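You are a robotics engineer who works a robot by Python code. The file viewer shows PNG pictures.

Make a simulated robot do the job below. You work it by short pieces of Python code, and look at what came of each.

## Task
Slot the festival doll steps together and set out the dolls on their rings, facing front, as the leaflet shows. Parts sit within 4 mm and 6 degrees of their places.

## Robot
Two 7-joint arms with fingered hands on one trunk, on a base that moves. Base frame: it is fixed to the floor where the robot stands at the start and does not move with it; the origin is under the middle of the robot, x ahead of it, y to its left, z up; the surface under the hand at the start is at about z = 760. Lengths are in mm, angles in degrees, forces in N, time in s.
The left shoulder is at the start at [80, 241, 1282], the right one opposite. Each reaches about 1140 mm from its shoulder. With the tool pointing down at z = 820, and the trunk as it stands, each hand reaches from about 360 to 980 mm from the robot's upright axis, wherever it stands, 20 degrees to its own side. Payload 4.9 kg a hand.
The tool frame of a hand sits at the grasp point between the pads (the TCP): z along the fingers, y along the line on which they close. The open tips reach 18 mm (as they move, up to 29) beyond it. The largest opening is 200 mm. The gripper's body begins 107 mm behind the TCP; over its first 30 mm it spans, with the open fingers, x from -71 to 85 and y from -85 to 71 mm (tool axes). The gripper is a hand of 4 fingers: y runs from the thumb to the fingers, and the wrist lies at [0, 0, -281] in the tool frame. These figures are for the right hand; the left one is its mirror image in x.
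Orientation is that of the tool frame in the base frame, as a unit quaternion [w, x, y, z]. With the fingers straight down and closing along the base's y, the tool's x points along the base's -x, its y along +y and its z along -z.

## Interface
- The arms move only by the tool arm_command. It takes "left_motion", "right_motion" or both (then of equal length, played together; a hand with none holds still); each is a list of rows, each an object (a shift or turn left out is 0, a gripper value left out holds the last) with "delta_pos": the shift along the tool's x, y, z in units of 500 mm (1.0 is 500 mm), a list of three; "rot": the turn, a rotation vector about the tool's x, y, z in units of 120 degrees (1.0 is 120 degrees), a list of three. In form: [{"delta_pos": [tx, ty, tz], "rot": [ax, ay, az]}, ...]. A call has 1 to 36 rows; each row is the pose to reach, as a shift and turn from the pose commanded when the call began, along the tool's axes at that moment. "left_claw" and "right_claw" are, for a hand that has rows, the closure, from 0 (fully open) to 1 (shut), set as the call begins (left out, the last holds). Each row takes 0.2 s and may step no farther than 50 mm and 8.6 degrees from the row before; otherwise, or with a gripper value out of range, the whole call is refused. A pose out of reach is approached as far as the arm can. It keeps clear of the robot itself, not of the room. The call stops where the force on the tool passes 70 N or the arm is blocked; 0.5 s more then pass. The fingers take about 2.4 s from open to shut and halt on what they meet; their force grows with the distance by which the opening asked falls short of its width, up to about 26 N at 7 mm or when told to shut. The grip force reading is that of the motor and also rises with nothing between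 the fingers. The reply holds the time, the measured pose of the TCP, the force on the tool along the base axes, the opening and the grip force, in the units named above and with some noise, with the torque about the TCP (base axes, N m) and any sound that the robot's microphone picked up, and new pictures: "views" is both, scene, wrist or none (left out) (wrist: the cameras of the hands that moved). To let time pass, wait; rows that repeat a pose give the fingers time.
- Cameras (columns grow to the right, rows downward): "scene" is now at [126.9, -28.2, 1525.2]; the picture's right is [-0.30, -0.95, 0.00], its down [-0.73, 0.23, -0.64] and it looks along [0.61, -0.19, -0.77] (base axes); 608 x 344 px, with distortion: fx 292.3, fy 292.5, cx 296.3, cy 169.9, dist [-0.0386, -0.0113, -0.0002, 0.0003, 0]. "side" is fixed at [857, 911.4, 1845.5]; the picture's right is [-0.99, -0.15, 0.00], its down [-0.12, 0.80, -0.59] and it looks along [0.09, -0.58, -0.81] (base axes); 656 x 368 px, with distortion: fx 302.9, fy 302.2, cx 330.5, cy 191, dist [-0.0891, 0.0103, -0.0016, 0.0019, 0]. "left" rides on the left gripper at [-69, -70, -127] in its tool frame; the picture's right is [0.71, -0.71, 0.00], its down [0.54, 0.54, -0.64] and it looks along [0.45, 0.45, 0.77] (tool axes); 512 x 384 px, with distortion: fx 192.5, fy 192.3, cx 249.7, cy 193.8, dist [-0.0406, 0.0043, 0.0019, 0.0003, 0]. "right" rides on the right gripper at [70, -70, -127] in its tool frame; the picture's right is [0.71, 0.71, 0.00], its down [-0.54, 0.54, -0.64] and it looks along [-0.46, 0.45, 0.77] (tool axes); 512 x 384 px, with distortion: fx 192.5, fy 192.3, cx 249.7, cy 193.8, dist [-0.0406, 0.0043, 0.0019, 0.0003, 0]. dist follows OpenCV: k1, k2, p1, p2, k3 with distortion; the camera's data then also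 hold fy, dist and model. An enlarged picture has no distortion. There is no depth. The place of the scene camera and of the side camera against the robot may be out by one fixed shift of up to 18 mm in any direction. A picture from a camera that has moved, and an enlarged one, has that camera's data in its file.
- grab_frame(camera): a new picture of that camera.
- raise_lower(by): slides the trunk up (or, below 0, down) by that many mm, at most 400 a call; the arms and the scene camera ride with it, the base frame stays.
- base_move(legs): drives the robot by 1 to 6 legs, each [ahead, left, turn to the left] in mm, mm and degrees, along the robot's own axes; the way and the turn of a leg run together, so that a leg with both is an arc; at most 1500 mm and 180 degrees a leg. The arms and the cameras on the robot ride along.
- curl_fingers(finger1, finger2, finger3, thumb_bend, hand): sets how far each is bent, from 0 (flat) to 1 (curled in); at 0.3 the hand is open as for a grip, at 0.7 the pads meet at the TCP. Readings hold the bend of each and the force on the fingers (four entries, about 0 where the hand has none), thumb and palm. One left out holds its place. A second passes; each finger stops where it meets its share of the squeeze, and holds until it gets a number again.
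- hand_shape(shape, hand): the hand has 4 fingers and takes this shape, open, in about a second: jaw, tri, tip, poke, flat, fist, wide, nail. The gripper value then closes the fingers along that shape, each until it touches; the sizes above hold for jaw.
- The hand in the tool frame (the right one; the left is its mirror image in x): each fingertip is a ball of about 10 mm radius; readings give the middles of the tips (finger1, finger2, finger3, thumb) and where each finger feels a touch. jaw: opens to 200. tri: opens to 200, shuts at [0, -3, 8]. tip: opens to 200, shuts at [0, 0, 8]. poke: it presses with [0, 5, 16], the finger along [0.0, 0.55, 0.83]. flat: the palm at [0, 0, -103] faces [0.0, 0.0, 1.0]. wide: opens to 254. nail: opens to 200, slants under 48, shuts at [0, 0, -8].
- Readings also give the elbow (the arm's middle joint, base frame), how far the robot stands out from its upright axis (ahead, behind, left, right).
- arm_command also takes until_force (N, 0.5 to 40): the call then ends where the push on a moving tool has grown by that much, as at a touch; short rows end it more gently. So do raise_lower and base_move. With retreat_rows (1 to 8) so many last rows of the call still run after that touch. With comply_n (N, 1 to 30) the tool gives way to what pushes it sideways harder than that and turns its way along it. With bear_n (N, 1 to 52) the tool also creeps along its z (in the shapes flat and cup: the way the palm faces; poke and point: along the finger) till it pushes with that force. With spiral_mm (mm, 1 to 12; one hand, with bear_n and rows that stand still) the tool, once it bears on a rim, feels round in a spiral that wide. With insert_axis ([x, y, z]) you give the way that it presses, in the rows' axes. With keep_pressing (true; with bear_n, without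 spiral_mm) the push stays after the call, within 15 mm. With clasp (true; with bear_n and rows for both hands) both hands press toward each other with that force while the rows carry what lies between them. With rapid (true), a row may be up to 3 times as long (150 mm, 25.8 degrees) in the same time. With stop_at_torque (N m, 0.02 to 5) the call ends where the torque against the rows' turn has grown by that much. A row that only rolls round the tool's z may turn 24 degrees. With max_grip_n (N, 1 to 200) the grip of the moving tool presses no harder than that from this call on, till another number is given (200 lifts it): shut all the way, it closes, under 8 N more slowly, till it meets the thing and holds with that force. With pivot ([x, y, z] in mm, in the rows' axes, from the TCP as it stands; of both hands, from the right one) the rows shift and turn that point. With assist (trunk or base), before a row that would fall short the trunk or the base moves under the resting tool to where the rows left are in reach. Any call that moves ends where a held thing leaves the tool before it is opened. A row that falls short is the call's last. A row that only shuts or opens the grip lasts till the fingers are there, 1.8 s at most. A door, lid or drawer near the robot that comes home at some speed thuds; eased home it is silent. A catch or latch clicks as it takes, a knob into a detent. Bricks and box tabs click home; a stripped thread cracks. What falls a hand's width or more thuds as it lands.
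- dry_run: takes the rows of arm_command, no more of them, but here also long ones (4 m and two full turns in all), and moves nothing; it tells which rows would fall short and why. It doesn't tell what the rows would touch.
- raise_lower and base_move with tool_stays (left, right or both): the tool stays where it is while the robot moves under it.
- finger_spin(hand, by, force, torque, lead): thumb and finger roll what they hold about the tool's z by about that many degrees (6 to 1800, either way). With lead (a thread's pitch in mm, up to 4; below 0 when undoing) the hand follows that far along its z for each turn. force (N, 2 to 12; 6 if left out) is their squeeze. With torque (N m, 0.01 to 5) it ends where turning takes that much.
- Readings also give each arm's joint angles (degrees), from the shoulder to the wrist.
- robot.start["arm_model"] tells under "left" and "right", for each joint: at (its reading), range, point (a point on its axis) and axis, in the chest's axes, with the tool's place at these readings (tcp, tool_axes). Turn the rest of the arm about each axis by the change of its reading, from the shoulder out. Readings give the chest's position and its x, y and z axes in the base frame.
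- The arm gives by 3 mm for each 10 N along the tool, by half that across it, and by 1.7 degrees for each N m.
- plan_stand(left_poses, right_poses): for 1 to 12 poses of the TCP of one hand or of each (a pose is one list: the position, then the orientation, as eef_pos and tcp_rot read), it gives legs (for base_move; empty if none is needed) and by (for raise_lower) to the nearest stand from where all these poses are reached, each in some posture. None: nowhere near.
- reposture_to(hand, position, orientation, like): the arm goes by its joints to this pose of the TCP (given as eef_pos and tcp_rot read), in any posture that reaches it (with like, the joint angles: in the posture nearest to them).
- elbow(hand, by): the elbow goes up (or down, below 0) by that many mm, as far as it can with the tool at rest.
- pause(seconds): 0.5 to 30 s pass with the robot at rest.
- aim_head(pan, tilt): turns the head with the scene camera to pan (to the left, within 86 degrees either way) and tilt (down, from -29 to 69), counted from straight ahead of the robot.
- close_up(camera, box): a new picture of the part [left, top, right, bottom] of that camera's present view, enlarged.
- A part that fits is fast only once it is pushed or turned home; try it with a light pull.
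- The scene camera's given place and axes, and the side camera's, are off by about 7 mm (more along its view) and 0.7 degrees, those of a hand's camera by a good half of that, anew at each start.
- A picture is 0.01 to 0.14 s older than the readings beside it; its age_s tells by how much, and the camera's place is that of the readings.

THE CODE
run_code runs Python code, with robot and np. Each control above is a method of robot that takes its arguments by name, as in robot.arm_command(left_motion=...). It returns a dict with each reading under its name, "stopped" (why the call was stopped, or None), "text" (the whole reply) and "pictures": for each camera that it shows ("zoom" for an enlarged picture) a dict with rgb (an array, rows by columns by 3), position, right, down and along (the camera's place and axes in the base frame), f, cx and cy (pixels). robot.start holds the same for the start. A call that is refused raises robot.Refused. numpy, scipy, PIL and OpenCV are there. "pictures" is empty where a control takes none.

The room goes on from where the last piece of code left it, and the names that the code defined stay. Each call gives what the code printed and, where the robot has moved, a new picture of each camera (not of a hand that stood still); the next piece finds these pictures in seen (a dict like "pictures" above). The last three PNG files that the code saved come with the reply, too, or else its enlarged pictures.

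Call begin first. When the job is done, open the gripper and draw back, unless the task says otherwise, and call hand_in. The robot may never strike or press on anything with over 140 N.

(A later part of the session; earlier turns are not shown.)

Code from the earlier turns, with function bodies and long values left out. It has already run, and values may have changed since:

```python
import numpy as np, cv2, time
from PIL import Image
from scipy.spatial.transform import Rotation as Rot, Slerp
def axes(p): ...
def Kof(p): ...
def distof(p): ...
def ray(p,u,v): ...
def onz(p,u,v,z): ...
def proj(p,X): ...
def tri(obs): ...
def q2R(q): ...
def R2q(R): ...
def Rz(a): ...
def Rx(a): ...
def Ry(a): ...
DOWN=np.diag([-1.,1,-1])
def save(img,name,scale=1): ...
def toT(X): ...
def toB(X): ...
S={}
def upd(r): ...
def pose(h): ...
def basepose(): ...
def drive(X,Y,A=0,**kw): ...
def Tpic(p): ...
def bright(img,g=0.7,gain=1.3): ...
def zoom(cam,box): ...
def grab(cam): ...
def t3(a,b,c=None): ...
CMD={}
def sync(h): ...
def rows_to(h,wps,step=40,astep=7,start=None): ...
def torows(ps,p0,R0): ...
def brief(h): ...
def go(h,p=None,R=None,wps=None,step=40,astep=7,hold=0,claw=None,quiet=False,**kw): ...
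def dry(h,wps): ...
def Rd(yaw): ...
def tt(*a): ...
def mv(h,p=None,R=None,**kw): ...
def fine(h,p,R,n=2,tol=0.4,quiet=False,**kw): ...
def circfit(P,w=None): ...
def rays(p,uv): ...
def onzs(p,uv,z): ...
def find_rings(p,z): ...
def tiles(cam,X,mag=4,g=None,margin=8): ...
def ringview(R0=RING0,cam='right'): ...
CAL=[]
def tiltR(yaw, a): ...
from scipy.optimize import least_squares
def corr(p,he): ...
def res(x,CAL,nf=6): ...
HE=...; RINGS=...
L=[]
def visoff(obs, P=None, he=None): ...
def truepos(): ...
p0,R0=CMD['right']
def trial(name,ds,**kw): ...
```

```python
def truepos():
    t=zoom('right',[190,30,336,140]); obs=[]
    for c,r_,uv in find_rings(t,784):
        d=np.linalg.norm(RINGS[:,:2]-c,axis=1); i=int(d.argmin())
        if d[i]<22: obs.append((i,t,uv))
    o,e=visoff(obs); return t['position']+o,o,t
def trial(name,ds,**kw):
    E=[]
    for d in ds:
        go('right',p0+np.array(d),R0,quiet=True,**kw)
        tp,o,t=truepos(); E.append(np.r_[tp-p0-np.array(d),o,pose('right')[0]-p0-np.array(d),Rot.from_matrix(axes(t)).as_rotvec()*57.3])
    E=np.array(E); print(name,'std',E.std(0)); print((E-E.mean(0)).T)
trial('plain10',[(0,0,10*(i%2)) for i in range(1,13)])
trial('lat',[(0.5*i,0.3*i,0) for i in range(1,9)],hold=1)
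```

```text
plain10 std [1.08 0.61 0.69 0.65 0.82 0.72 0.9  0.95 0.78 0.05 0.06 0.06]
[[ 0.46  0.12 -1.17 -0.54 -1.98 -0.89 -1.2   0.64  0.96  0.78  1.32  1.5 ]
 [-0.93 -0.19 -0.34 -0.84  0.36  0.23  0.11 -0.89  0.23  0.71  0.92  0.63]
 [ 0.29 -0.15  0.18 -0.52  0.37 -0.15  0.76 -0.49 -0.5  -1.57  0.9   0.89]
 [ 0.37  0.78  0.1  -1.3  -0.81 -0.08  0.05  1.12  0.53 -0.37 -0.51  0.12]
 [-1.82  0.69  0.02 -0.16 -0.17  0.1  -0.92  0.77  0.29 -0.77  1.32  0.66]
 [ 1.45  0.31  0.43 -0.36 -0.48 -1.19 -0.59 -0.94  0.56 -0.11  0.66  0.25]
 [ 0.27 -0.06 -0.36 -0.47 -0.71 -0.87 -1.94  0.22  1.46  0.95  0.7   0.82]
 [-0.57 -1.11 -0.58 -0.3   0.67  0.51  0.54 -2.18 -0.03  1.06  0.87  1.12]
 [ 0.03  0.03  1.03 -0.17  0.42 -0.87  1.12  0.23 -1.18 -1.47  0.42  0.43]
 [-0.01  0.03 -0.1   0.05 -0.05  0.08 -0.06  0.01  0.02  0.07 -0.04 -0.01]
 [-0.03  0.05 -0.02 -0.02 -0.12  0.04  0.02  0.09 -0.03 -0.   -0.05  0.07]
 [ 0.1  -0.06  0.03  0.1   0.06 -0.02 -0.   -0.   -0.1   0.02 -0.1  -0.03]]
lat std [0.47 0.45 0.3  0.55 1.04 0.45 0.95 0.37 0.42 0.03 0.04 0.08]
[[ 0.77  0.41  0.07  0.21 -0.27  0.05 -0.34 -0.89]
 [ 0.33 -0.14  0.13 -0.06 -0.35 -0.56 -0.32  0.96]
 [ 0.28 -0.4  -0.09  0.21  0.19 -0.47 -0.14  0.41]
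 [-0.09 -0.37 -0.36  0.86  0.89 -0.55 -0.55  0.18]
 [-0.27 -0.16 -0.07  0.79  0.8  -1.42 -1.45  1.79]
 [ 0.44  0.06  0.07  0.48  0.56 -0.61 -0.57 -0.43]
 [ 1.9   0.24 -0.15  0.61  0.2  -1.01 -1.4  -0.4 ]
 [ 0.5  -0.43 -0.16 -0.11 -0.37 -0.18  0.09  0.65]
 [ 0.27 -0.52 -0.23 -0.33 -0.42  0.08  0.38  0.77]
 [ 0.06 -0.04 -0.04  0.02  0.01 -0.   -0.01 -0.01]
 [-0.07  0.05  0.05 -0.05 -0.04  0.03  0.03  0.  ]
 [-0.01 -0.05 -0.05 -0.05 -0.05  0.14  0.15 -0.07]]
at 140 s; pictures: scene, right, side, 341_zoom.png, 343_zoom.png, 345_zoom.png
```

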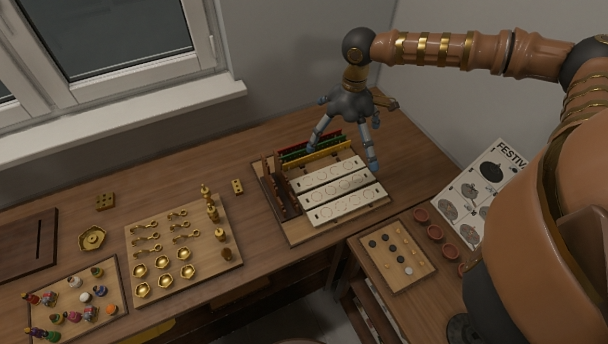

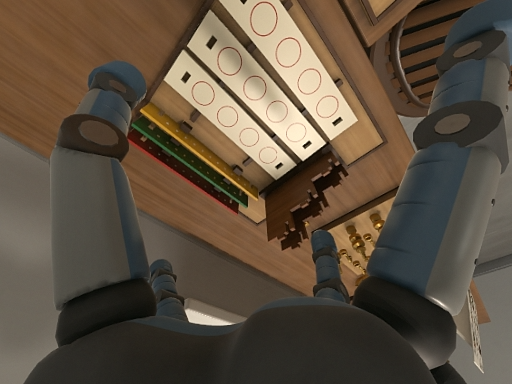

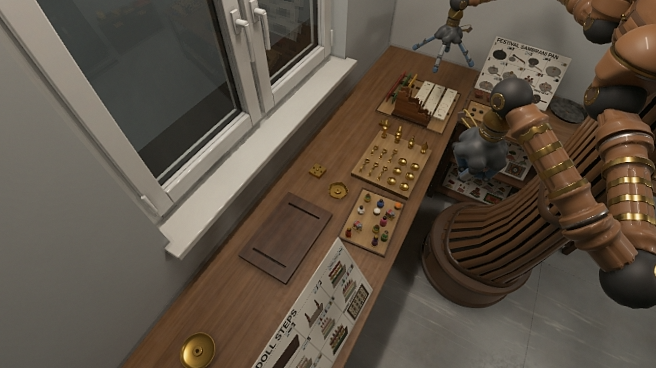

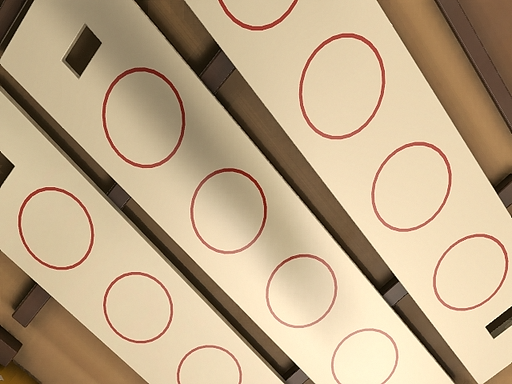

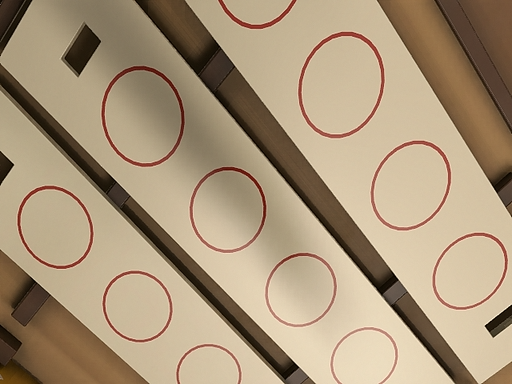

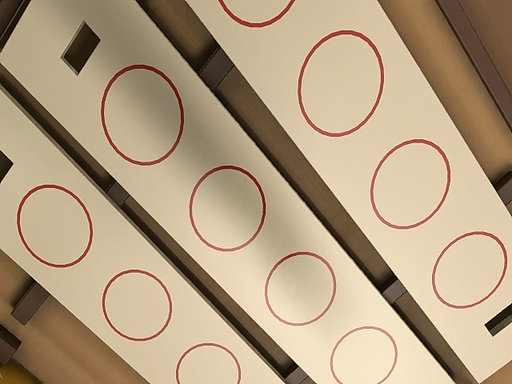

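```python
for p,yaw,a in [([700,-400,1000],20,0),([660,-380,1005],-20,0),([680,-370,1005],-70,0),([670,-370,1005],-110,0),([680,-370,1020],-160,0),([660,-380,1050],-135,-15),([680,-380,1040],-90,25),([680,-380,1040],0,25),([680,-380,1030],70,0),([690,-350,1020],100,0),([680,-380,1050],45,-12)]:
    mv('right',p,tiltR(yaw,a),hold=1,quiet=True)
    CAL.append(ringview(RINGS)); print(len(CAL[-1]),S['right_joint angles'],toT(S['right_elbow']))
def bundle(CAL,he0,P0):
    n=len(CAL)
    # precompute normalised observations
    O=[]
    for v in CAL:
        idx=np.array([i for i,t,uv in v]); t=v[0][1]
        nn=np.array([[(uv[0]-t['cx'])/t['f'],(uv[1]-t['cy'])/t['f']] for i,t,uv in v])
        O.append((idx,nn,np.array(t['position']),axes(t)))
    def f(x):
        he=x[:6];P=np.c_[x[6:30].reshape(-1,2),np.full(12,x[30])];N=x[31:].reshape(-1,6);o=[]
        for k,(idx,nn,c,A) in enumerate(O):
            c2=c+A@he[:3]+N[k,:3]; A2=A@Rot.from_rotvec(np.radians(he[3:]+N[k,3:])).as_matrix()
            Xc=(P[idx]-c2)@A2
            o.append(((Xc[:,:2]/Xc[:,2:]-nn)/2.5e-4).ravel()); o.append(N[k,:3]/0.55); o.append(N[k,3:]/0.06)
        return np.concatenate(o)
    s=least_squares(f,np.r_[he0,P0[:,:2].ravel(),P0[:,2].mean(),np.zeros(6*n)],loss='soft_l1',f_scale=2)
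    C=np.linalg.inv(s.jac.T@s.jac)
    print('he',s.x[:6].round(3).tolist(),'sd',np.sqrt(np.diag(C))[:6].round(3).tolist(),'rms',np.sqrt(np.mean(s.fun**2)),'z',s.x[30],np.sqrt(C[30,30]))
    print(s.x[31:].reshape(-1,6).std(0))
    return s.x[:6].copy(),np.c_[s.x[6:30].reshape(-1,2),np.full(12,s.x[30])]
HE['right'],RINGS=bundle([v for v in CAL if len(v)>5],HE['right'],RINGS)
print(RINGS)
off=np.array([np.r_[v[0][1]['tool'][1].T@(v[0][1]['position']-v[0][1]['tool'][0]),Rot.from_matrix(v[0][1]['tool'][1].T@axes(v[0][1])).as_rotvec()*57.2958] for v in CAL])
print(off.mean(0),off.std(0))
```

```text
17 [70.8, 88.4, -105.7, 105.3, 84.2, -75.4, -74.5] [ 350.97 -594.73 1388.1 ]
19 [74.8, 87.0, -105.0, 113.9, 80.6, -77.3, -30.0] [ 321.13 -606.87 1383.9 ]
18 [72.2, 84.1, -101.9, 110.8, 80.3, -81.1, 19.8] [ 335.49 -598.98 1360.1 ]
13 [74.0, 82.2, -100.7, 112.5, 78.8, -83.0, 59.5] [ 327.3  -605.69 1342.4 ]
13 [73.5, 79.1, -96.3, 111.4, 77.3, -88.0, 108.5] [ 330.18 -590.8  1323.9 ]
9 [69.2, 88.2, -101.0, 118.7, 73.2, -93.0, 95.4] [ 361.5 -590.9 1390.5]
20 [68.6, 79.4, -94.0, 90.2, 102.5, -95.8, 22.5] [ 363.26 -578.76 1329.9 ]
20 [56.2, 91.1, -107.0, 100.2, 87.4, -98.1, -46.2] [ 445.89 -537.4  1416.5 ]
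18 [72.6, 89.0, -102.9, 110.9, 84.4, -78.1, -121.2] [ 337.87 -601.41 1398.3 ]
19 [69.1, 88.8, -104.3, 111.0, 83.5, -77.1, -147.1] [ 365.13 -592.98 1400.8 ]
16 [76.9, 85.8, -98.7, 107.4, 93.9, -77.1, -106.3] [ 304.87 -611.61 1379.6 ]
he [-0.203, -2.539, 0.008, 0.016, -0.547, 0.282] sd [0.275, 0.462, 0.941, 0.023, 0.068, 0.087] rms 0.3423713653644063 z 787.4474581457554 1.47157963002097
[0.44 0.34 0.42 0.03 0.04 0.05]
[[ 595.7  -450.68  787.45]
 [ 596.22 -394.99  787.45]
 [ 596.73 -339.3   787.45]
 [ 597.25 -283.61  787.45]
 [ 668.14 -451.32  787.45]
 [ 667.36 -395.64  787.45]
 [ 666.57 -339.95  787.45]
 [ 665.79 -284.26  787.45]
 [ 735.24 -452.97  787.45]
 [ 735.73 -397.28  787.45]
 [ 736.22 -341.59  787.45]
 [ 736.7  -285.89  787.45]]
[  69.83  -69.78 -126.72  -37.9   -15.74   43.11] [0.99 0.8  0.74 0.08 0.1  0.07]
at 164 s; pictures: scene, right, side, 392_zoom.png, 395_zoom.png, 396_zoom.png
```

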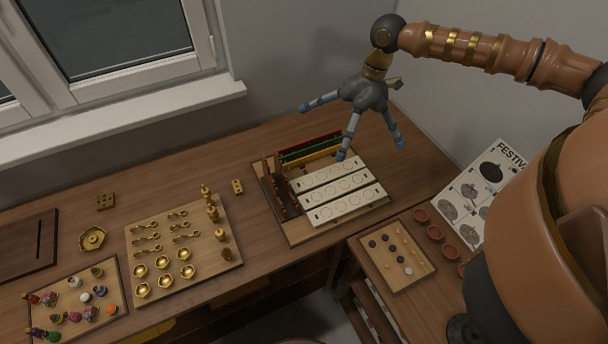

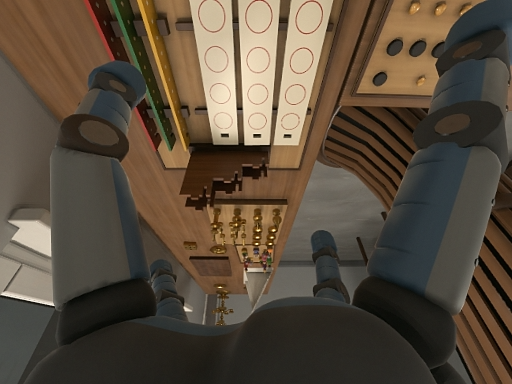

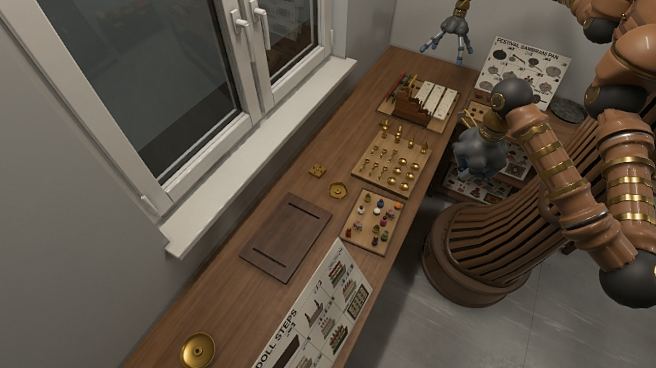

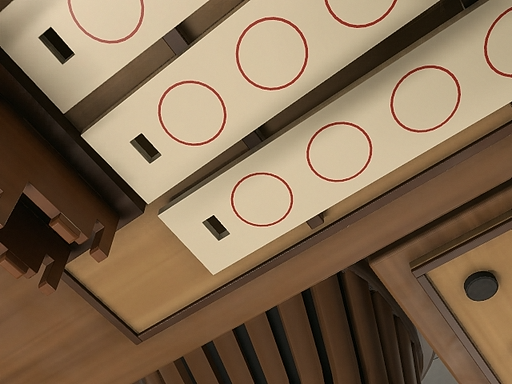

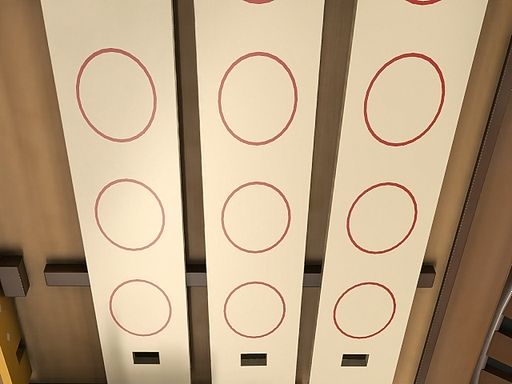

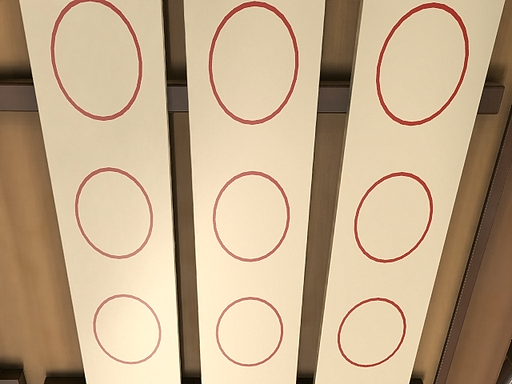

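```python
fine('right',[640,-250,1150],Rd(0),n=0)
for c in (0.5,0.7,0.8,0.9,1.0):
    go('right',claw=c,hold=2,quiet=True); upd(robot.pause(seconds=0.6))
    print(c,S['right_gripper_width'],S['right_fingertips'],S['right_bend'],S['right_finger_force'])
    if c==0.9:
        sg=grab('scene'); uv=proj(sg,pose('right')[0]+[0,0,50])[0]
        za=zoom('scene',[uv[0]-70,uv[1]-40,uv[0]+70,uv[1]+40]); zb=grab('right')
upd(robot.hand_shape(shape='nail',hand='right'))
for c in (0.5,0.7,0.8,0.9,1.0):
    go('right',claw=c,hold=2,quiet=True); upd(robot.pause(seconds=0.6))
    print(c,S['right_gripper_width'],S['right_fingertips'],S['right_bend'],S['right_finger_force'])
    if c==0.9:
        zc=zoom('scene',[uv[0]-70,uv[1]-40,uv[0]+70,uv[1]+40]); zd=grab('right')
save(bright(np.vstack([za['rgb'],zc['rgb']])),'a.png',2)
save(bright(np.hstack([zb['rgb'],zd['rgb']])),'b.png',1.5)
```

```text
r p=[ 637.76 -252.61 1150.3 ] zyx=[-0.28 -0.47 -0.03] F=[0.78 0.5  0.5 ] M=[0.01 0.03 0.  ] w=199.7 g=0.1
0.5 99.5 [[143.2, 0.1, -11.2], [0.4, 58.8, 8.4], [-146.4, -0.4, -12.0], [-0.9, -59.5, 8.1]] [0.0, 0.5, 0.0, 0.5] 0.2
0.7 59.8 [[142.6, -0.3, -9.4], [0.4, 39.5, 8.0], [-143.4, 0.0, -11.2], [-0.2, -40.3, 7.6]] [0.0, 0.58, 0.0, 0.58] 0.1
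0.8 41.4 [[142.4, 0.4, -11.4], [1.0, 29.6, 7.7], [-146.1, -0.1, -14.0], [0.1, -30.8, 8.0]] [0.0, 0.62, 0.0, 0.62] 0.0
0.9 21.8 [[145.5, -0.1, -12.7], [-0.6, 20.1, 8.1], [-142.5, 0.5, -10.9], [-0.2, -19.9, 8.6]] [0.0, 0.66, 0.0, 0.66] 0.0
1.0 0.1 [[116.0, -0.1, 5.8], [0.2, 6.7, 7.4], [-121.2, 0.0, 4.3], [0.6, -5.9, 7.3]] [0.25, 0.71, 0.22, 0.7] 25.7
0.5 100.1 [[145.4, 0.1, -12.0], [-0.6, 60.0, 8.2], [-142.6, -0.2, -11.2], [0.4, -60.0, 8.6]] [0.0, 0.5, 0.0, 0.5] 0.2
0.7 60.0 [[143.1, -0.6, -11.6], [0.3, 39.2, 0.1], [-146.1, 0.1, -13.4], [0.0, -40.0, -0.2]] [0.0, 0.6, 0.0, 0.53] 0.0
0.8 40.1 [[146.2, -0.2, -12.9], [0.6, 28.5, -8.3], [-146.1, 0.1, -13.4], [0.4, -30.3, -8.4]] [0.0, 0.68, 0.0, 0.57] 0.2
0.9 19.8 [[143.2, -0.4, -11.0], [-0.1, 18.7, -8.4], [-143.6, 0.2, -10.7], [-0.1, -20.1, -8.6]] [0.0, 0.72, 0.0, 0.61] 0.1
1.0 0.0 [[124.2, 0.4, 3.8], [-0.2, 8.1, -8.6], [-121.1, 0.6, 3.3], [0.0, -5.9, -9.6]] [0.19, 0.76, 0.22, 0.88] 26.0
at 195 s; pictures: scene, right, side, a.png, b.png
```

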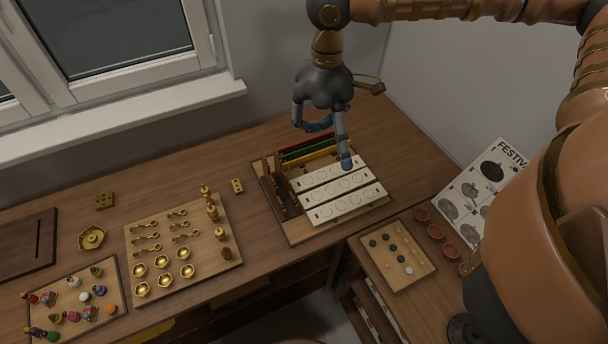

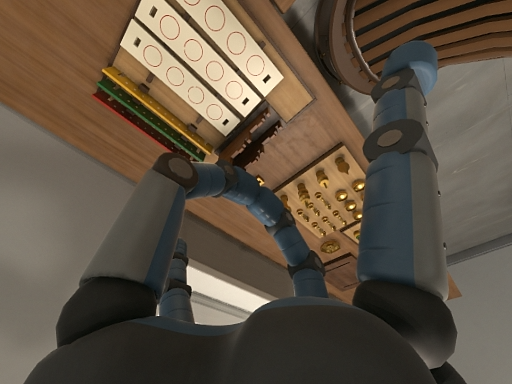

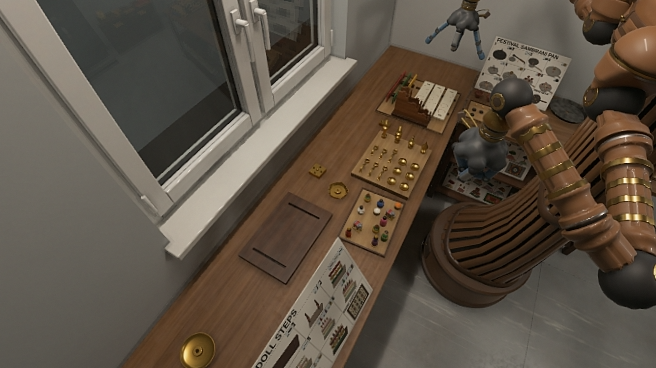

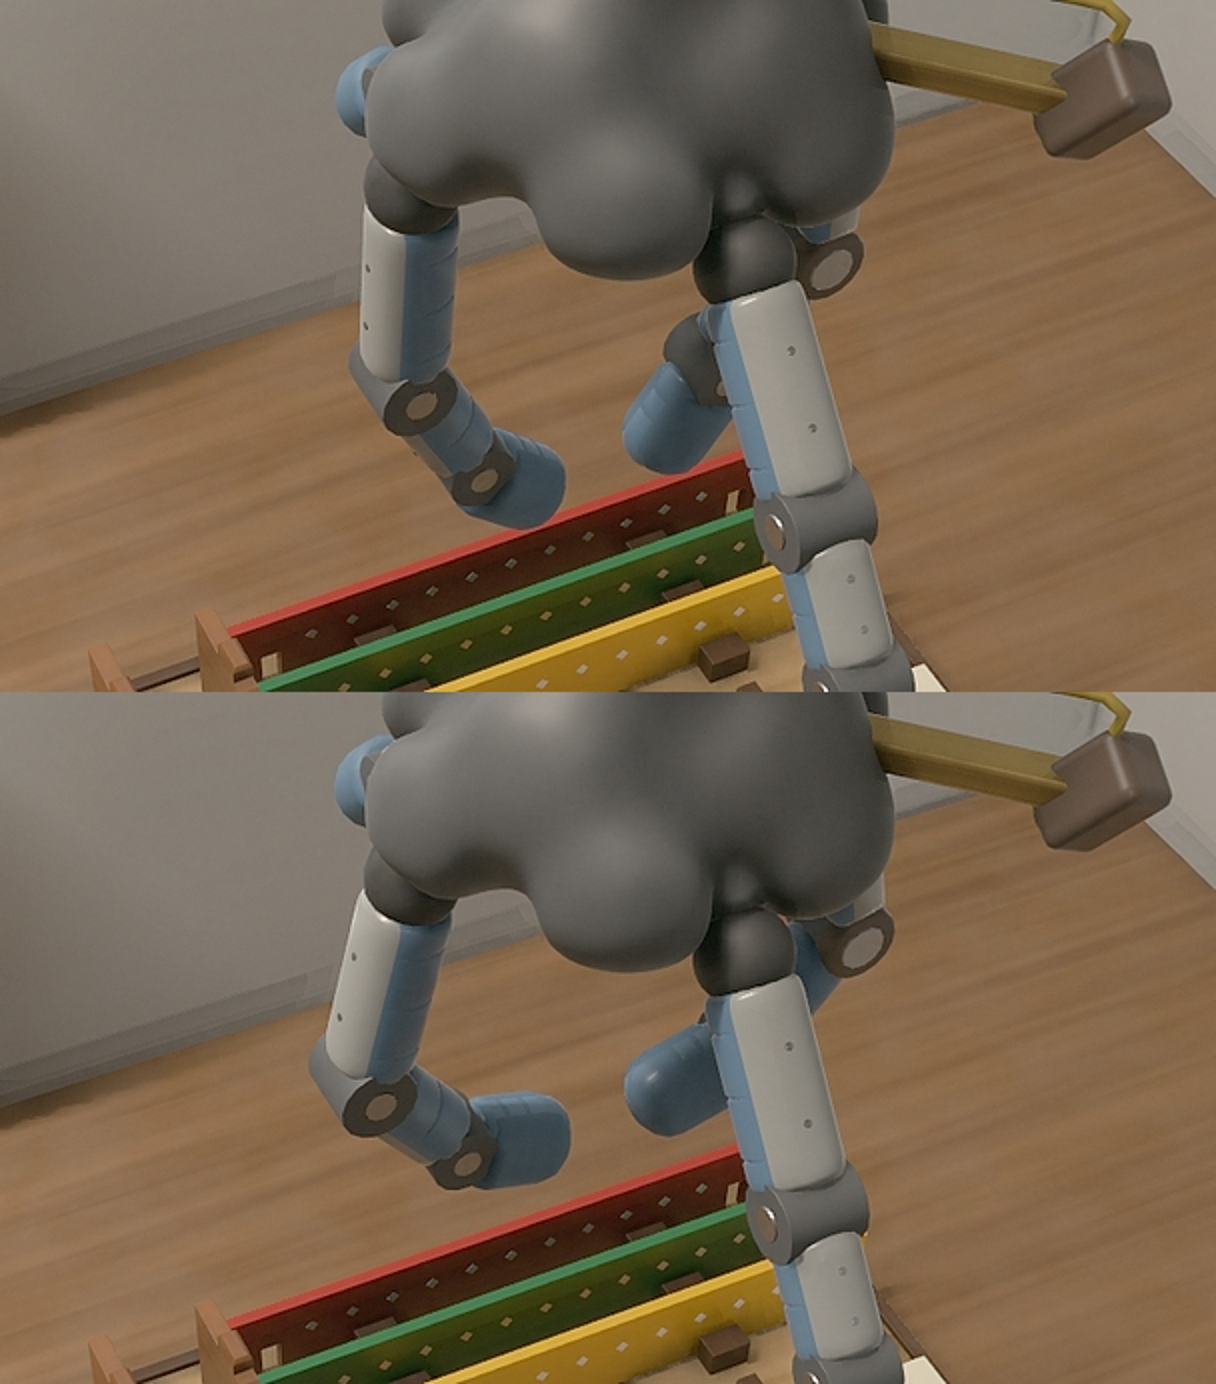

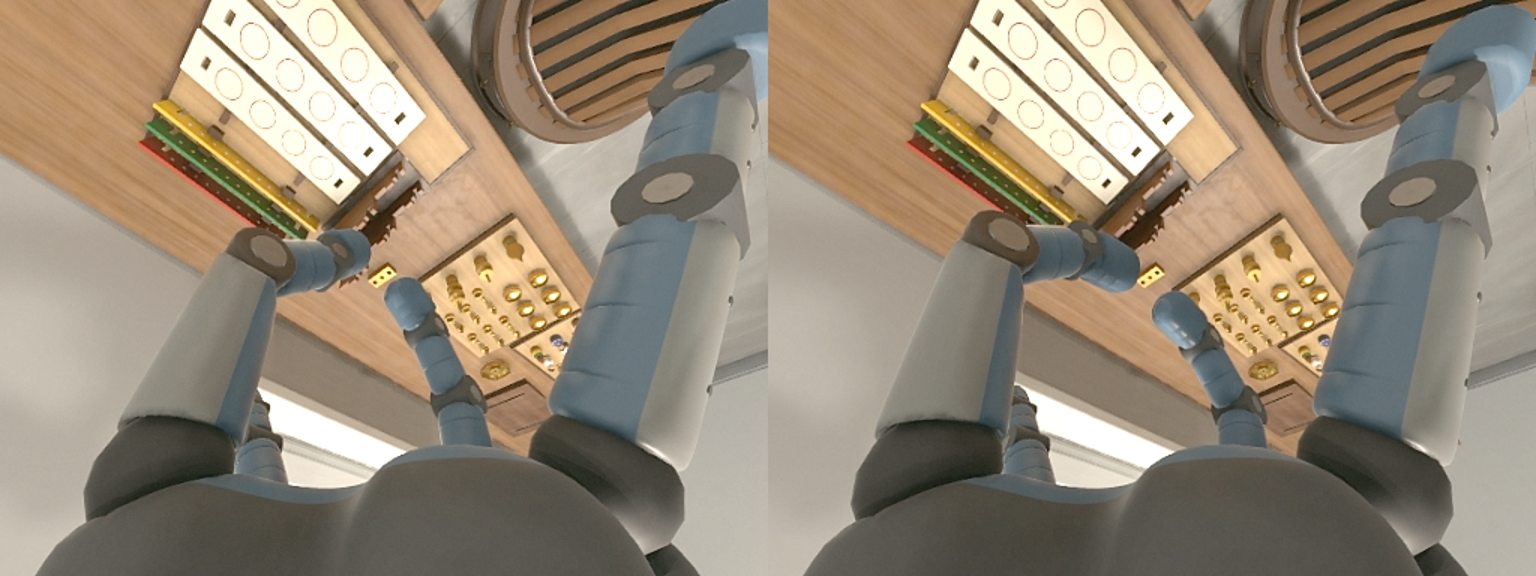

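```python
go('right',claw=0.8,hold=2,quiet=True)
upd(robot.hand_shape(shape='tip',hand='right'))
go('right',claw=0.9,hold=3,quiet=True)
fine('right',[600,-370,1000],Rd(0),n=1)
fine('right',[597,-368,870],Rd(0),n=1)
CAL.append(ringview(RINGS)); print(len(CAL[-1]))
mv('right',[597,-368,822],Rd(0))
tz=[]
r=go('right',[597,-368,795],step=0.8,until_force=1.5)
upd(robot.pause(seconds=0.6)); print(brief('right'),S['right_fingertips'],S['right_finger forces'])
print(r['text'])
```

```text
r p=[ 600.83 -371.3  1000.9 ] zyx=[-0.04  0.07 -0.25] F=[-1.2   0.09  0.2 ] M=[-0.02 -0.04 -0.02] w=20.2 g=0.0
r p=[ 596.31 -369.11  871.2 ] zyx=[-0.04  0.13  0.09] F=[ 0.26 -0.12 -0.2 ] M=[-0.03 -0.   -0.01] w=20.2 g=0.1
6
r p=[ 599.27 -366.44  820.8 ] zyx=[0.08 0.04 0.23] F=[-0.32 -0.01  0.2 ] M=[ 0.02 -0.   -0.03] w=20.2 g=0.2
STOPPED: stopped in row 25 (right hand): the force on the tool changed by as much as was asked; the commanded pose now lies on the row's line, as far along as the tool got
r p=[ 599.11 -366.28  805.9 ] zyx=[0.08 0.04 0.23] F=[ 0.33 -1.79  0.1 ] M=[-0.04 -0.04  0.02] w=20.2 g=0.2
r p=[ 599.11 -366.28  805.9 ] zyx=[0.08 0.04 0.23] F=[ 0.58 -0.43  0.3 ] M=[-0.03 -0.    0.  ] w=20.2 g=0.1 [[145.3, -0.1, -13.7], [-0.3, 19.6, 8.1], [-146.0, 0.1, -13.1], [0.4, -20.1, 7.9]] [0.1, 0.0, 0.1, 0.1, 0.5, 0.1]
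time_s: 214.3
left_eef_pos: [572.5, 344.6, 1182.5]
left_tcp_rot: [-0.001, 0.175, 0.985, 0.0]
left_force: [-0.5, -0.6, -0.2]
left_ft_torque: [0.0, 0.03, 0.02]
left_gripper_width: 0.1
left_finger_force: 0.2
left_shape: fist
left_bend: [1.0, 0.95, 1.0, 1.0]
left_finger forces: [0.1, 0.1, 0.0, 0.0, 0.1, 0.0]
left_fingertips: [[17.3, 0.7, -102.5], [-14.0, -24.1, -47.8], [-15.1, -1.0, -57.7], [-0.2, -1.4, -84.4]]
left_joint angles: [106.6, 77.4, -75.6, 145.2, 94.5, -108.6, 127.7]
left_elbow: [327.5, 653.9, 1328.9]
right_eef_pos: [437.7, -549.1, 805.9]
right_tcp_rot: [0.0, 0.173, 0.985, 0.002]
right_force: [-0.3, -1.8, 0.1]
right_ft_torque: [-0.05, -0.02, 0.02]
right_gripper_width: 20.2
right_finger_force: 0.2
right_shape: tip
right_bend: [0.0, 0.66, 0.0, 0.66]
right_finger forces: [0.1, 0.0, 0.1, 0.0, 0.5, 0.1]
right_fingertips: [[145.3, -0.1, -13.7], [-0.3, 19.6, 8.1], [-146.0, 0.1, -13.1], [0.4, -20.1, 7.9]]
right_touch: [-, -, -, [-1.8, -21.1, 19.8]]
right_joint angles: [75.1, 75.8, -124.1, 108.5, 63.4, -63.9, -46.3]
right_elbow: [88.4, -664.8, 1286.8]
right joints allow a turn about the tool's z of: [270.0, -140.0]
trunk travel left (down, up): [-435.0, 405.0]
robot x, y, heading: [101.2, 19.4, -20.2]
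stands out: [672.0, 300.0, 756.0, 725.0]
chest position: [104.7, 18.8, 1416.3]
chest axes: [[0.9382, -0.3461, -0.0022], [0.3461, 0.9382, -0.0002], [0.0021, -0.0006, 1.0]]
head pan, tilt: [-25.1, 52.0]
stopped in row 25 (right hand): the force on the tool changed by as much as was asked; the commanded pose now lies on the row's line, as far along as the tool got
at 215 s; pictures: scene, right, side, 434_zoom.png, 435_zoom.png, 436_zoom.png
```

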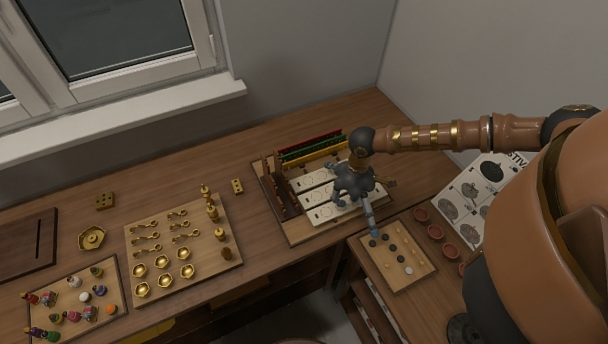

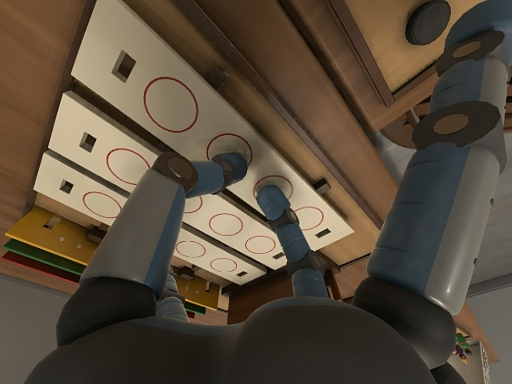

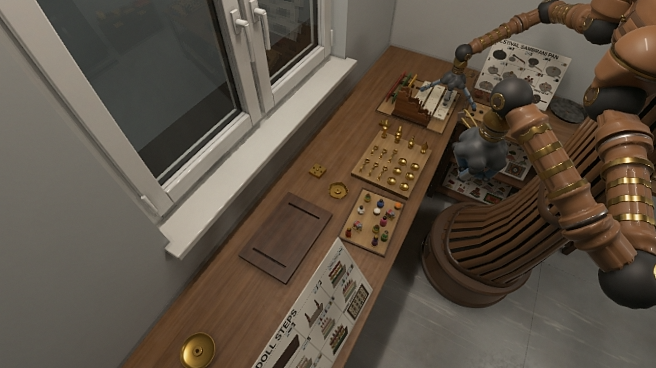

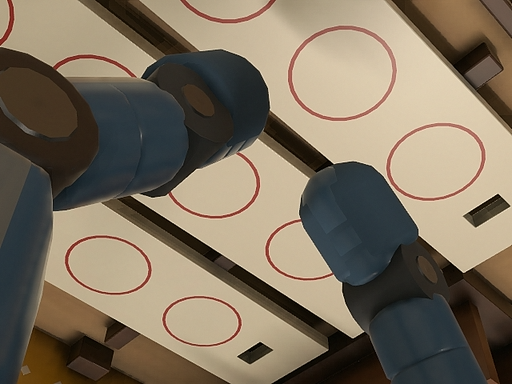

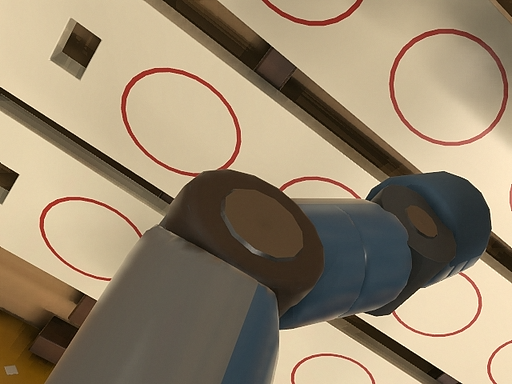

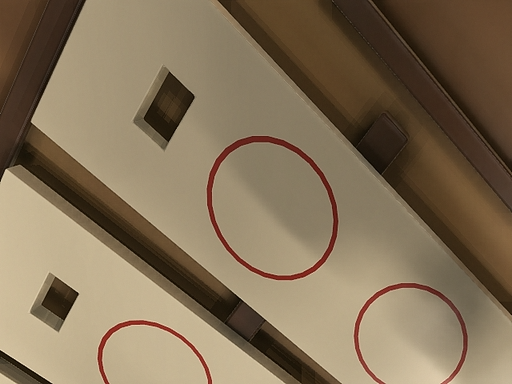

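```python
for zz in (815,835,900):
    mv('right',[599,-367,zz],Rd(0),hold=1,quiet=True)
    CAL.append(ringview(RINGS)); print(len(CAL[-1]))
mv('right',[650,-380,1000],Rd(0),hold=1,quiet=True)
mv('right',[690,-400,1150],Rd(0),hold=1,quiet=True); CAL.append(ringview(RINGS)); print(len(CAL[-1]))
def bundle(CAL,he0,P0,zp=786.1):
    n=len(CAL);O=[]
    for v in CAL:
        idx=np.array([i for i,t,uv in v]); t=v[0][1]
        nn=np.array([[(uv[0]-t['cx'])/t['f'],(uv[1]-t['cy'])/t['f']] for i,t,uv in v])
        O.append((idx,nn,np.array(t['position']),axes(t)))
    def f(x):
        he=x[:6];P=np.c_[x[6:30].reshape(-1,2),np.full(12,x[30])];N=x[31:].reshape(-1,6);o=[[(x[30]-zp)/0.5]]
        for k,(idx,nn,c,A) in enumerate(O):
            c2=c+A@he[:3]+N[k,:3]; A2=A@Rot.from_rotvec(np.radians(he[3:]+N[k,3:])).as_matrix()
            Xc=(P[idx]-c2)@A2
            o.append(((Xc[:,:2]/Xc[:,2:]-nn)/1.5e-4).ravel()); o.append(N[k,:3]/0.5); o.append(N[k,3:]/0.055)
        return np.concatenate(o)
    s=least_squares(f,np.r_[he0,P0[:,:2].ravel(),P0[:,2].mean(),np.zeros(6*n)],loss='soft_l1',f_scale=2)
    C=np.linalg.inv(s.jac.T@s.jac)
    print('he',s.x[:6].round(3).tolist(),'sd',np.sqrt(np.diag(C))[:6].round(3).tolist(),'rms',np.sqrt(np.mean(s.fun**2)),'z',s.x[30],np.sqrt(C[30,30]))
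    print(s.x[31:].reshape(-1,6).std(0))
    return s.x[:6].copy(),np.c_[s.x[6:30].reshape(-1,2),np.full(12,s.x[30])]
HE['right'],RINGS=bundle([v for v in CAL if len(v)>2],HE['right'],RINGS)
print(RINGS, np.linalg.norm(RINGS[3]-RINGS[0])/3)
```

```text
5
5
7
22
he [-0.376, -2.476, -0.803, 0.024, -0.502, 0.216] sd [0.208, 0.287, 0.476, 0.015, 0.052, 0.065] rms 0.45795300031814107 z 786.1240028009781 0.4070921746984224
[0.45 0.46 0.45 0.04 0.04 0.05]
[[ 595.41 -451.12  786.12]
 [ 595.85 -395.15  786.12]
 [ 596.3  -339.16  786.12]
 [ 596.74 -283.17  786.12]
 [ 668.23 -451.68  786.12]
 [ 667.37 -395.71  786.12]
 [ 666.51 -339.73  786.12]
 [ 665.65 -283.74  786.12]
 [ 735.69 -453.25  786.12]
 [ 736.1  -397.27  786.12]
 [ 736.52 -341.28  786.12]
 [ 736.94 -285.29  786.12]] 55.98504038586424
at 221 s; pictures: scene, right, side, 461_zoom.png, 462_zoom.png, 463_zoom.png
```

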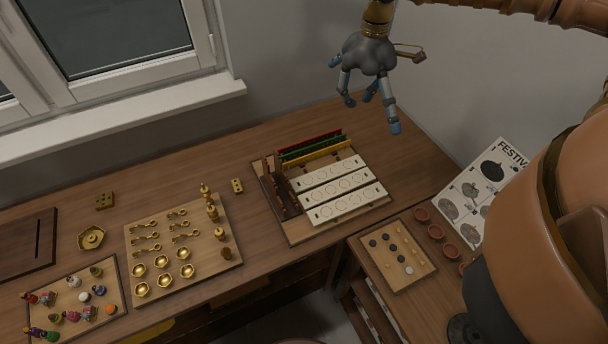

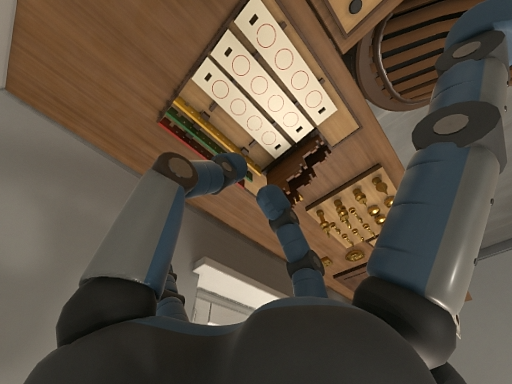

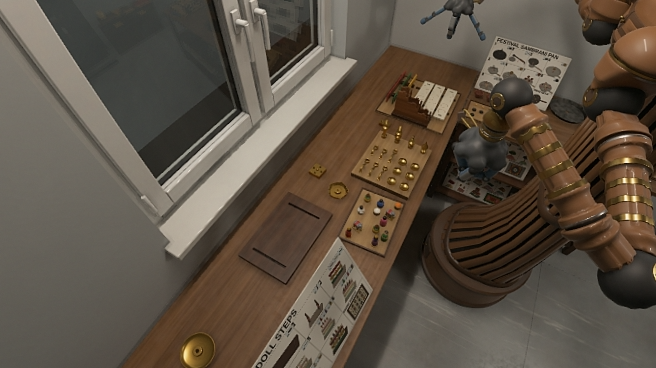

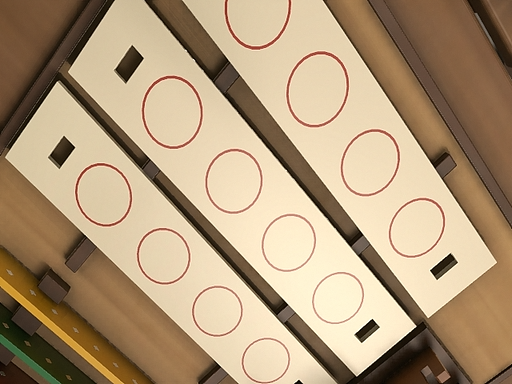

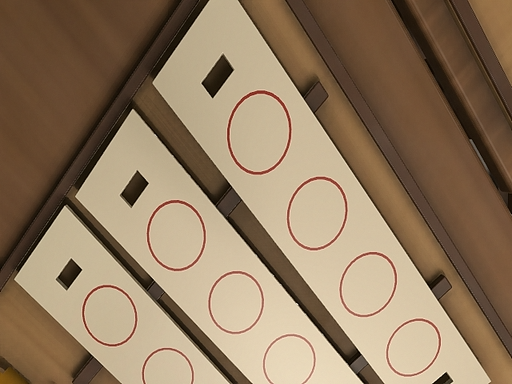

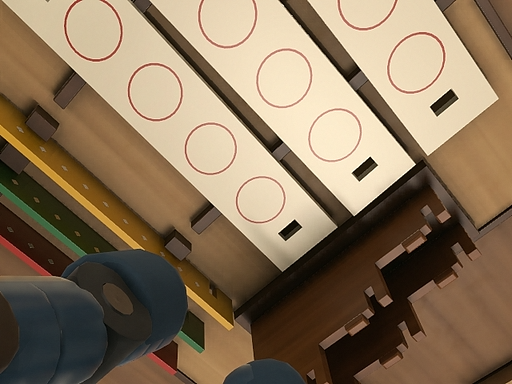

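```python
lib5=r'''
from PIL import ImageDraw
def corr(p,he):
    q=dict(p); A=axes(p)
    q['position']=np.array(p['position'])+A@he[:3]
    A2=A@Rot.from_rotvec(np.radians(he[3:6])).as_matrix()
    q['right'],q['down'],q['along']=A2.T
    return q
def C(p):
    if p.get('corrected') or p['cam'] not in HE: return p
    q=corr(p,HE[p['cam']]); q['corrected']=True; return q
def shoot(cam,X,mag=4,margin=8):
    g=C(grab(cam)); return [g]+[C(t) for t in tiles(cam,np.array(X,float),mag=mag,g=g,margin=margin)]
def gridpts(xs,ys,zs): return np.array([[x,y,z] for x in xs for y in ys for z in zs],float)
def fproj(p,X):
    Xc=(X-np.array(p['position']))@axes(p); z=np.maximum(Xc[:,2],1e-6)
    x=Xc[:,0]/z;y=Xc[:,1]/z;d=distof(p);r2=np.minimum(x*x+y*y,4);k=1+d[0]*r2+d[1]*r2*r2
    xd=x*k+2*d[2]*x*y+d[3]*(r2+2*x*x); yd=y*k+d[2]*(r2+2*y*y)+2*d[3]*x*y
    K=Kof(p); uv=np.c_[K[0,0]*xd+K[0,2],K[1,1]*yd+K[1,2]]; uv[Xc[:,2]<=1]=-1e5
    return uv
def orthoraw(pics,o,a,b,ra,rb,s):
    # image right = a from ra[0] to ra[1]; image down = b from rb[0] to rb[1]
    W=int(round(abs(ra[1]-ra[0])*s));H=int(round(abs(rb[1]-rb[0])*s))
    A=ra[0]+np.sign(ra[1]-ra[0])*np.arange(W)/s;B=rb[0]+np.sign(rb[1]-rb[0])*np.arange(H)/s
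    X=(np.array(o,float)+A[None,:,None]*np.array(a,float)+B[:,None,None]*np.array(b,float)).reshape(-1,3)
    out=np.zeros((H,W,3),np.uint8)
    for p in sorted(pics,key=lambda p:p['f']):
        uv=fproj(p,X).reshape(H,W,2).astype(np.float32);h,w=p['rgb'].shape[:2]
        m=(uv[...,0]>=1)&(uv[...,0]<=w-2)&(uv[...,1]>=1)&(uv[...,1]<=h-2)
        if m.any():
            im=cv2.remap(np.ascontiguousarray(p['rgb']),uv[...,0],uv[...,1],cv2.INTER_CUBIC); out[m]=im[m]
    return out
def ortho(pics,o,a,b,ra,rb,s=5,tick=10,g=0.75,gain=1.2,marks=None,lines=None):
    out=bright(orthoraw(pics,o,a,b,ra,rb,s),g,gain)
    im=Image.fromarray(out);d=ImageDraw.Draw(im)
    U=lambda x:abs(x-ra[0])*s if (x-ra[0])*(ra[1]-ra[0])>=0 else -abs(x-ra[0])*s
    V=lambda y:abs(y-rb[0])*s if (y-rb[0])*(rb[1]-rb[0])>=0 else -abs(y-rb[0])*s
    if tick:
        xs=np.arange(np.ceil(min(ra)/tick)*tick,max(ra)+.01,tick);ys=np.arange(np.ceil(min(rb)/tick)*tick,max(rb)+.01,tick)
        for x in xs:
            for y in ys:
                u,v=round(U(x)),round(V(y)); d.line([u-2,v,u+2,v],fill=(0,255,255));d.line([u,v-2,u,v+2],fill=(0,255,255))
        k=1 if tick*s>=35 else 2
        for x in xs[::k]: d.text((U(x)-8,1),f'{x:g}',fill=(255,255,0),stroke_width=1,stroke_fill=(0,0,0))
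        for y in ys[::k]: d.text((1,V(y)-5),f'{y:g}',fill=(255,255,0),stroke_width=1,stroke_fill=(0,0,0))
    for m in (marks or []):
        u,v=U(m[0]),V(m[1]); r=m[2]*s if len(m)>2 else 3; d.ellipse([u-r,v-r,u+r,v+r],outline=(255,0,255))
    for l in (lines or []):
        d.line([(U(x),V(y)) for x,y in l],fill=(255,0,255))
    return np.array(im)
def top(pics,z,rx,ry,s=5,**kw):
    # seen from above as the robot faces the table: right = -Y, up = +X; marks are (Y,X)
    return ortho(pics,[0,0,z],[0,1,0],[1,0,0],(max(ry),min(ry)),(max(rx),min(rx)),s,**kw)
def stack(ims,axis=1):
    m=max(i.shape[1-axis] for i in ims)
    ims=[np.pad(i,((0,(m-i.shape[0]) if axis==1 else 4),(0,(m-i.shape[1]) if axis==0 else 4),(0,0))) for i in ims]
    return np.concatenate(ims,axis)
'''
open('lib5.py','w').write(lib5); exec(lib5)
mv('right',[720,-330,1050],Rd(45),claw=0,hold=4)
mv('right',[730,-330,975],Rd(45),hold=1)
Vs1=shoot('right',gridpts(np.arange(630,840,25),[-190],np.arange(780,950,25)),mag=3.5)
mv('right',[730,-170,1040],Rd(45),hold=1)
Vs2=shoot('right',gridpts(np.arange(630,840,25),[-190,-140],[830,880,930]),mag=3.5)
mv('right',[730,-170,1040],Rd(-45),hold=1)
Vs3=shoot('right',gridpts(np.arange(630,840,25),[-190,-140],[830,880,930]),mag=3.5)
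save(ortho(Vs1,[0,-190,0],[1,0,0],[0,0,1],(620,850),(950,760),5),'a.png')
save(stack([top(V,925,(740,850),(-215,-125),6) for V in (Vs2,Vs3)]),'b.png')
```

```text
r p=[ 715.67 -328.96 1048.3 ] zyx=[45.18 -0.16 -0.03] F=[ 0.57 -0.11  0.  ] M=[-0.03 -0.01 -0.01] w=198.7 g=0.1
r p=[ 731.1  -331.01  977.3 ] zyx=[45.18 -0.16 -0.03] F=[ 0.35 -0.09 -0.7 ] M=[0.02 0.03 0.  ] w=198.8 g=0.1
OFF by [5.77 0.42 3.  ]
.5, -75.5]
right_elbow: [291.2, -635.8, 1404.5]
right joints allow a turn about the tool's z of: [260.0, -90.0]
trunk travel left (down, up): [-435.0, 405.0]
robot x, y, heading: [101.2, 19.4, -20.3]
stands out: [767.0, 300.0, 755.0, 631.0]
chest position: [105.6, 19.0, 1422.9]
chest axes: [[0.9382, -0.3462, -0.0029], [0.3462, 0.9382, -0.0005], [0.0029, -0.0006, 1.0]]
head pan, tilt: [-25.1, 52.0]
r p=[ 735.77 -169.58 1043.  ] zyx=[44.82  0.29 -0.18] F=[ 0.1  -0.28 -0.8 ] M=[ 0.02 -0.   -0.01] w=198.8 g=0.0
r p=[ 726.78 -170.3  1037.4 ] zyx=[-45.09  -0.31  -0.19] F=[ 0.56  0.21 -0.1 ] M=[ 0.01 -0.03  0.01] w=198.8 g=0.0
at 231 s; pictures: scene, right, side, a.png, b.png
```

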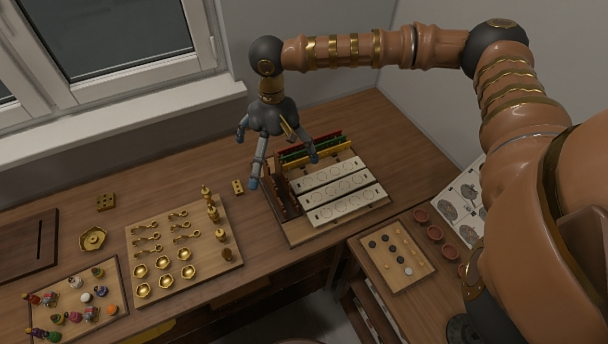

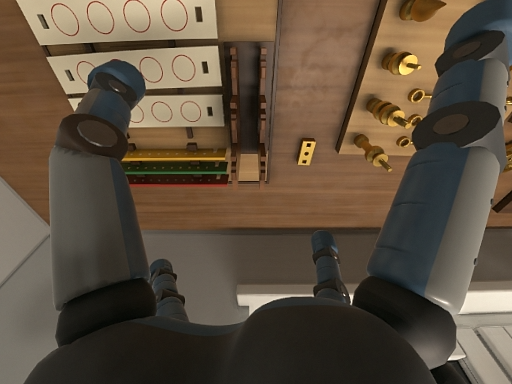

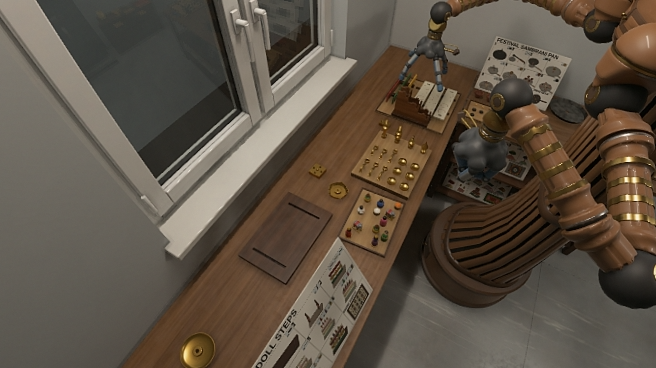

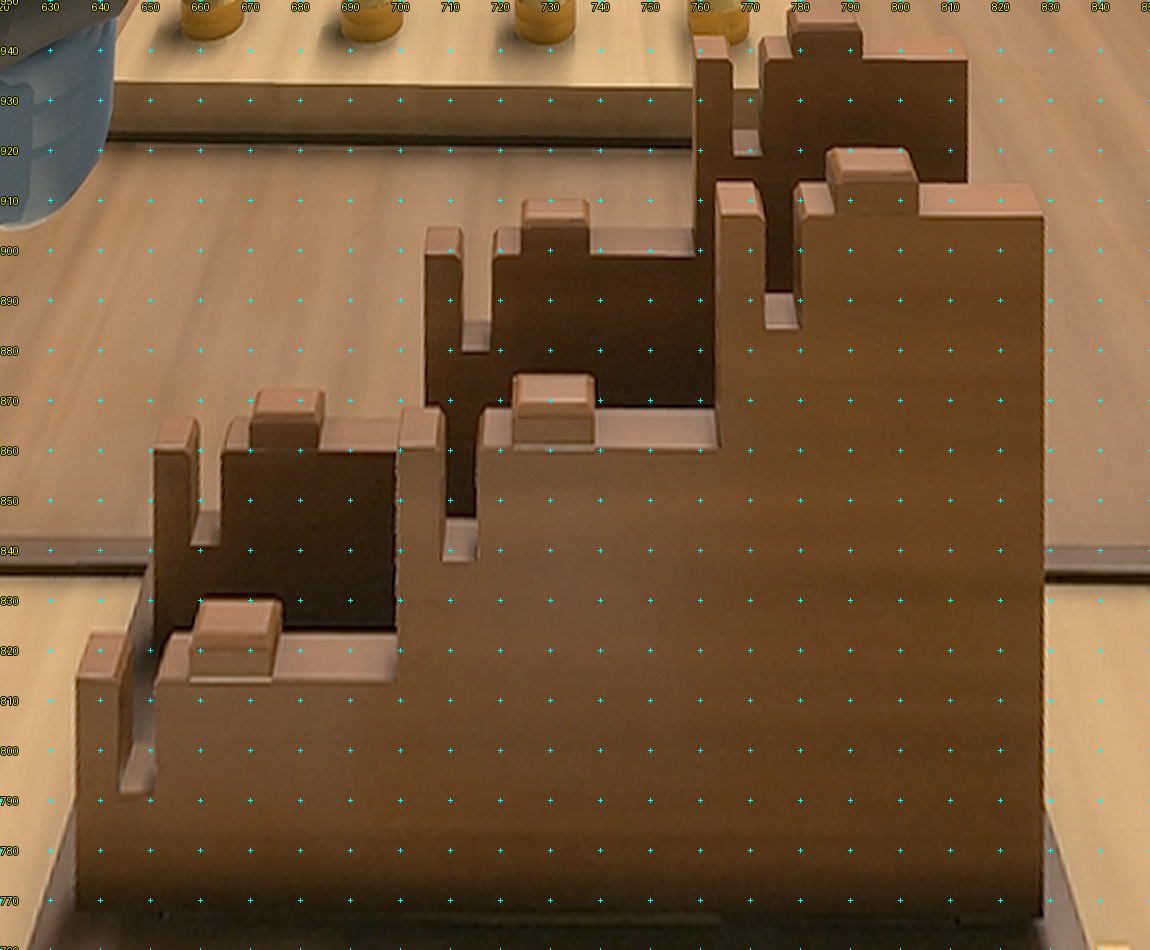

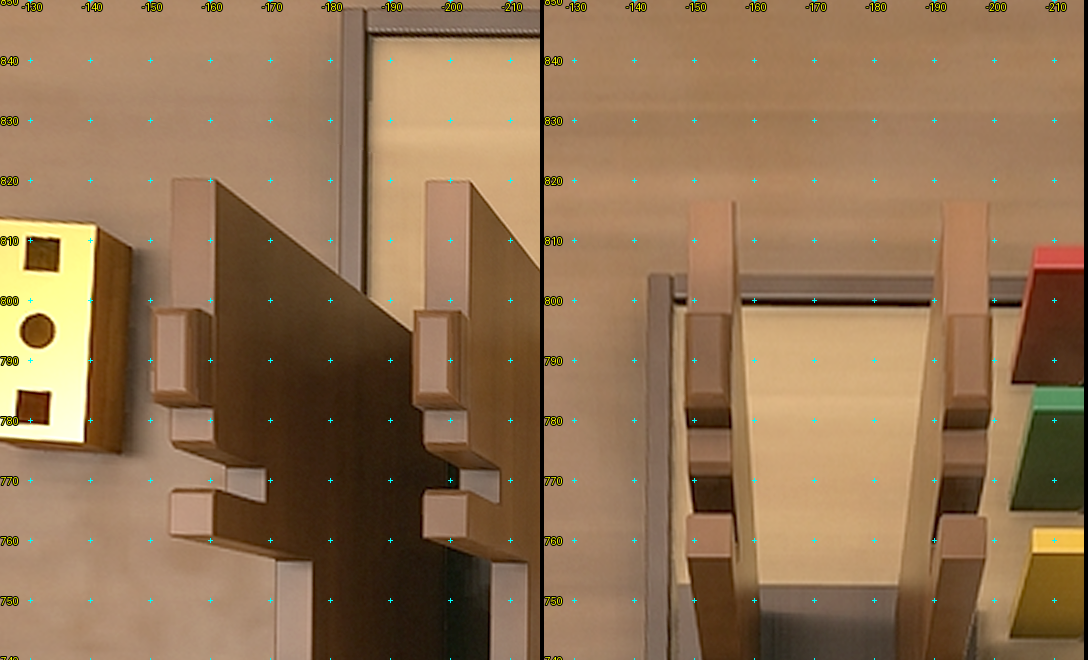

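```python
save(ortho(Vs1,[0,-199.4,0],[1,0,0],[0,0,1],(625,840),(935,760),5.5),'a.png')
save(stack([top(V,914,(750,840),(-215,-135),7,tick=5) for V in (Vs2,Vs3)]),'b.png')
save(stack([top(V,826,(630,720),(-215,-135),7,tick=5) for V in (Vs2,Vs3)]),'c.png')
```

```text
at 231 s; pictures: a.png, b.png, c.png
```

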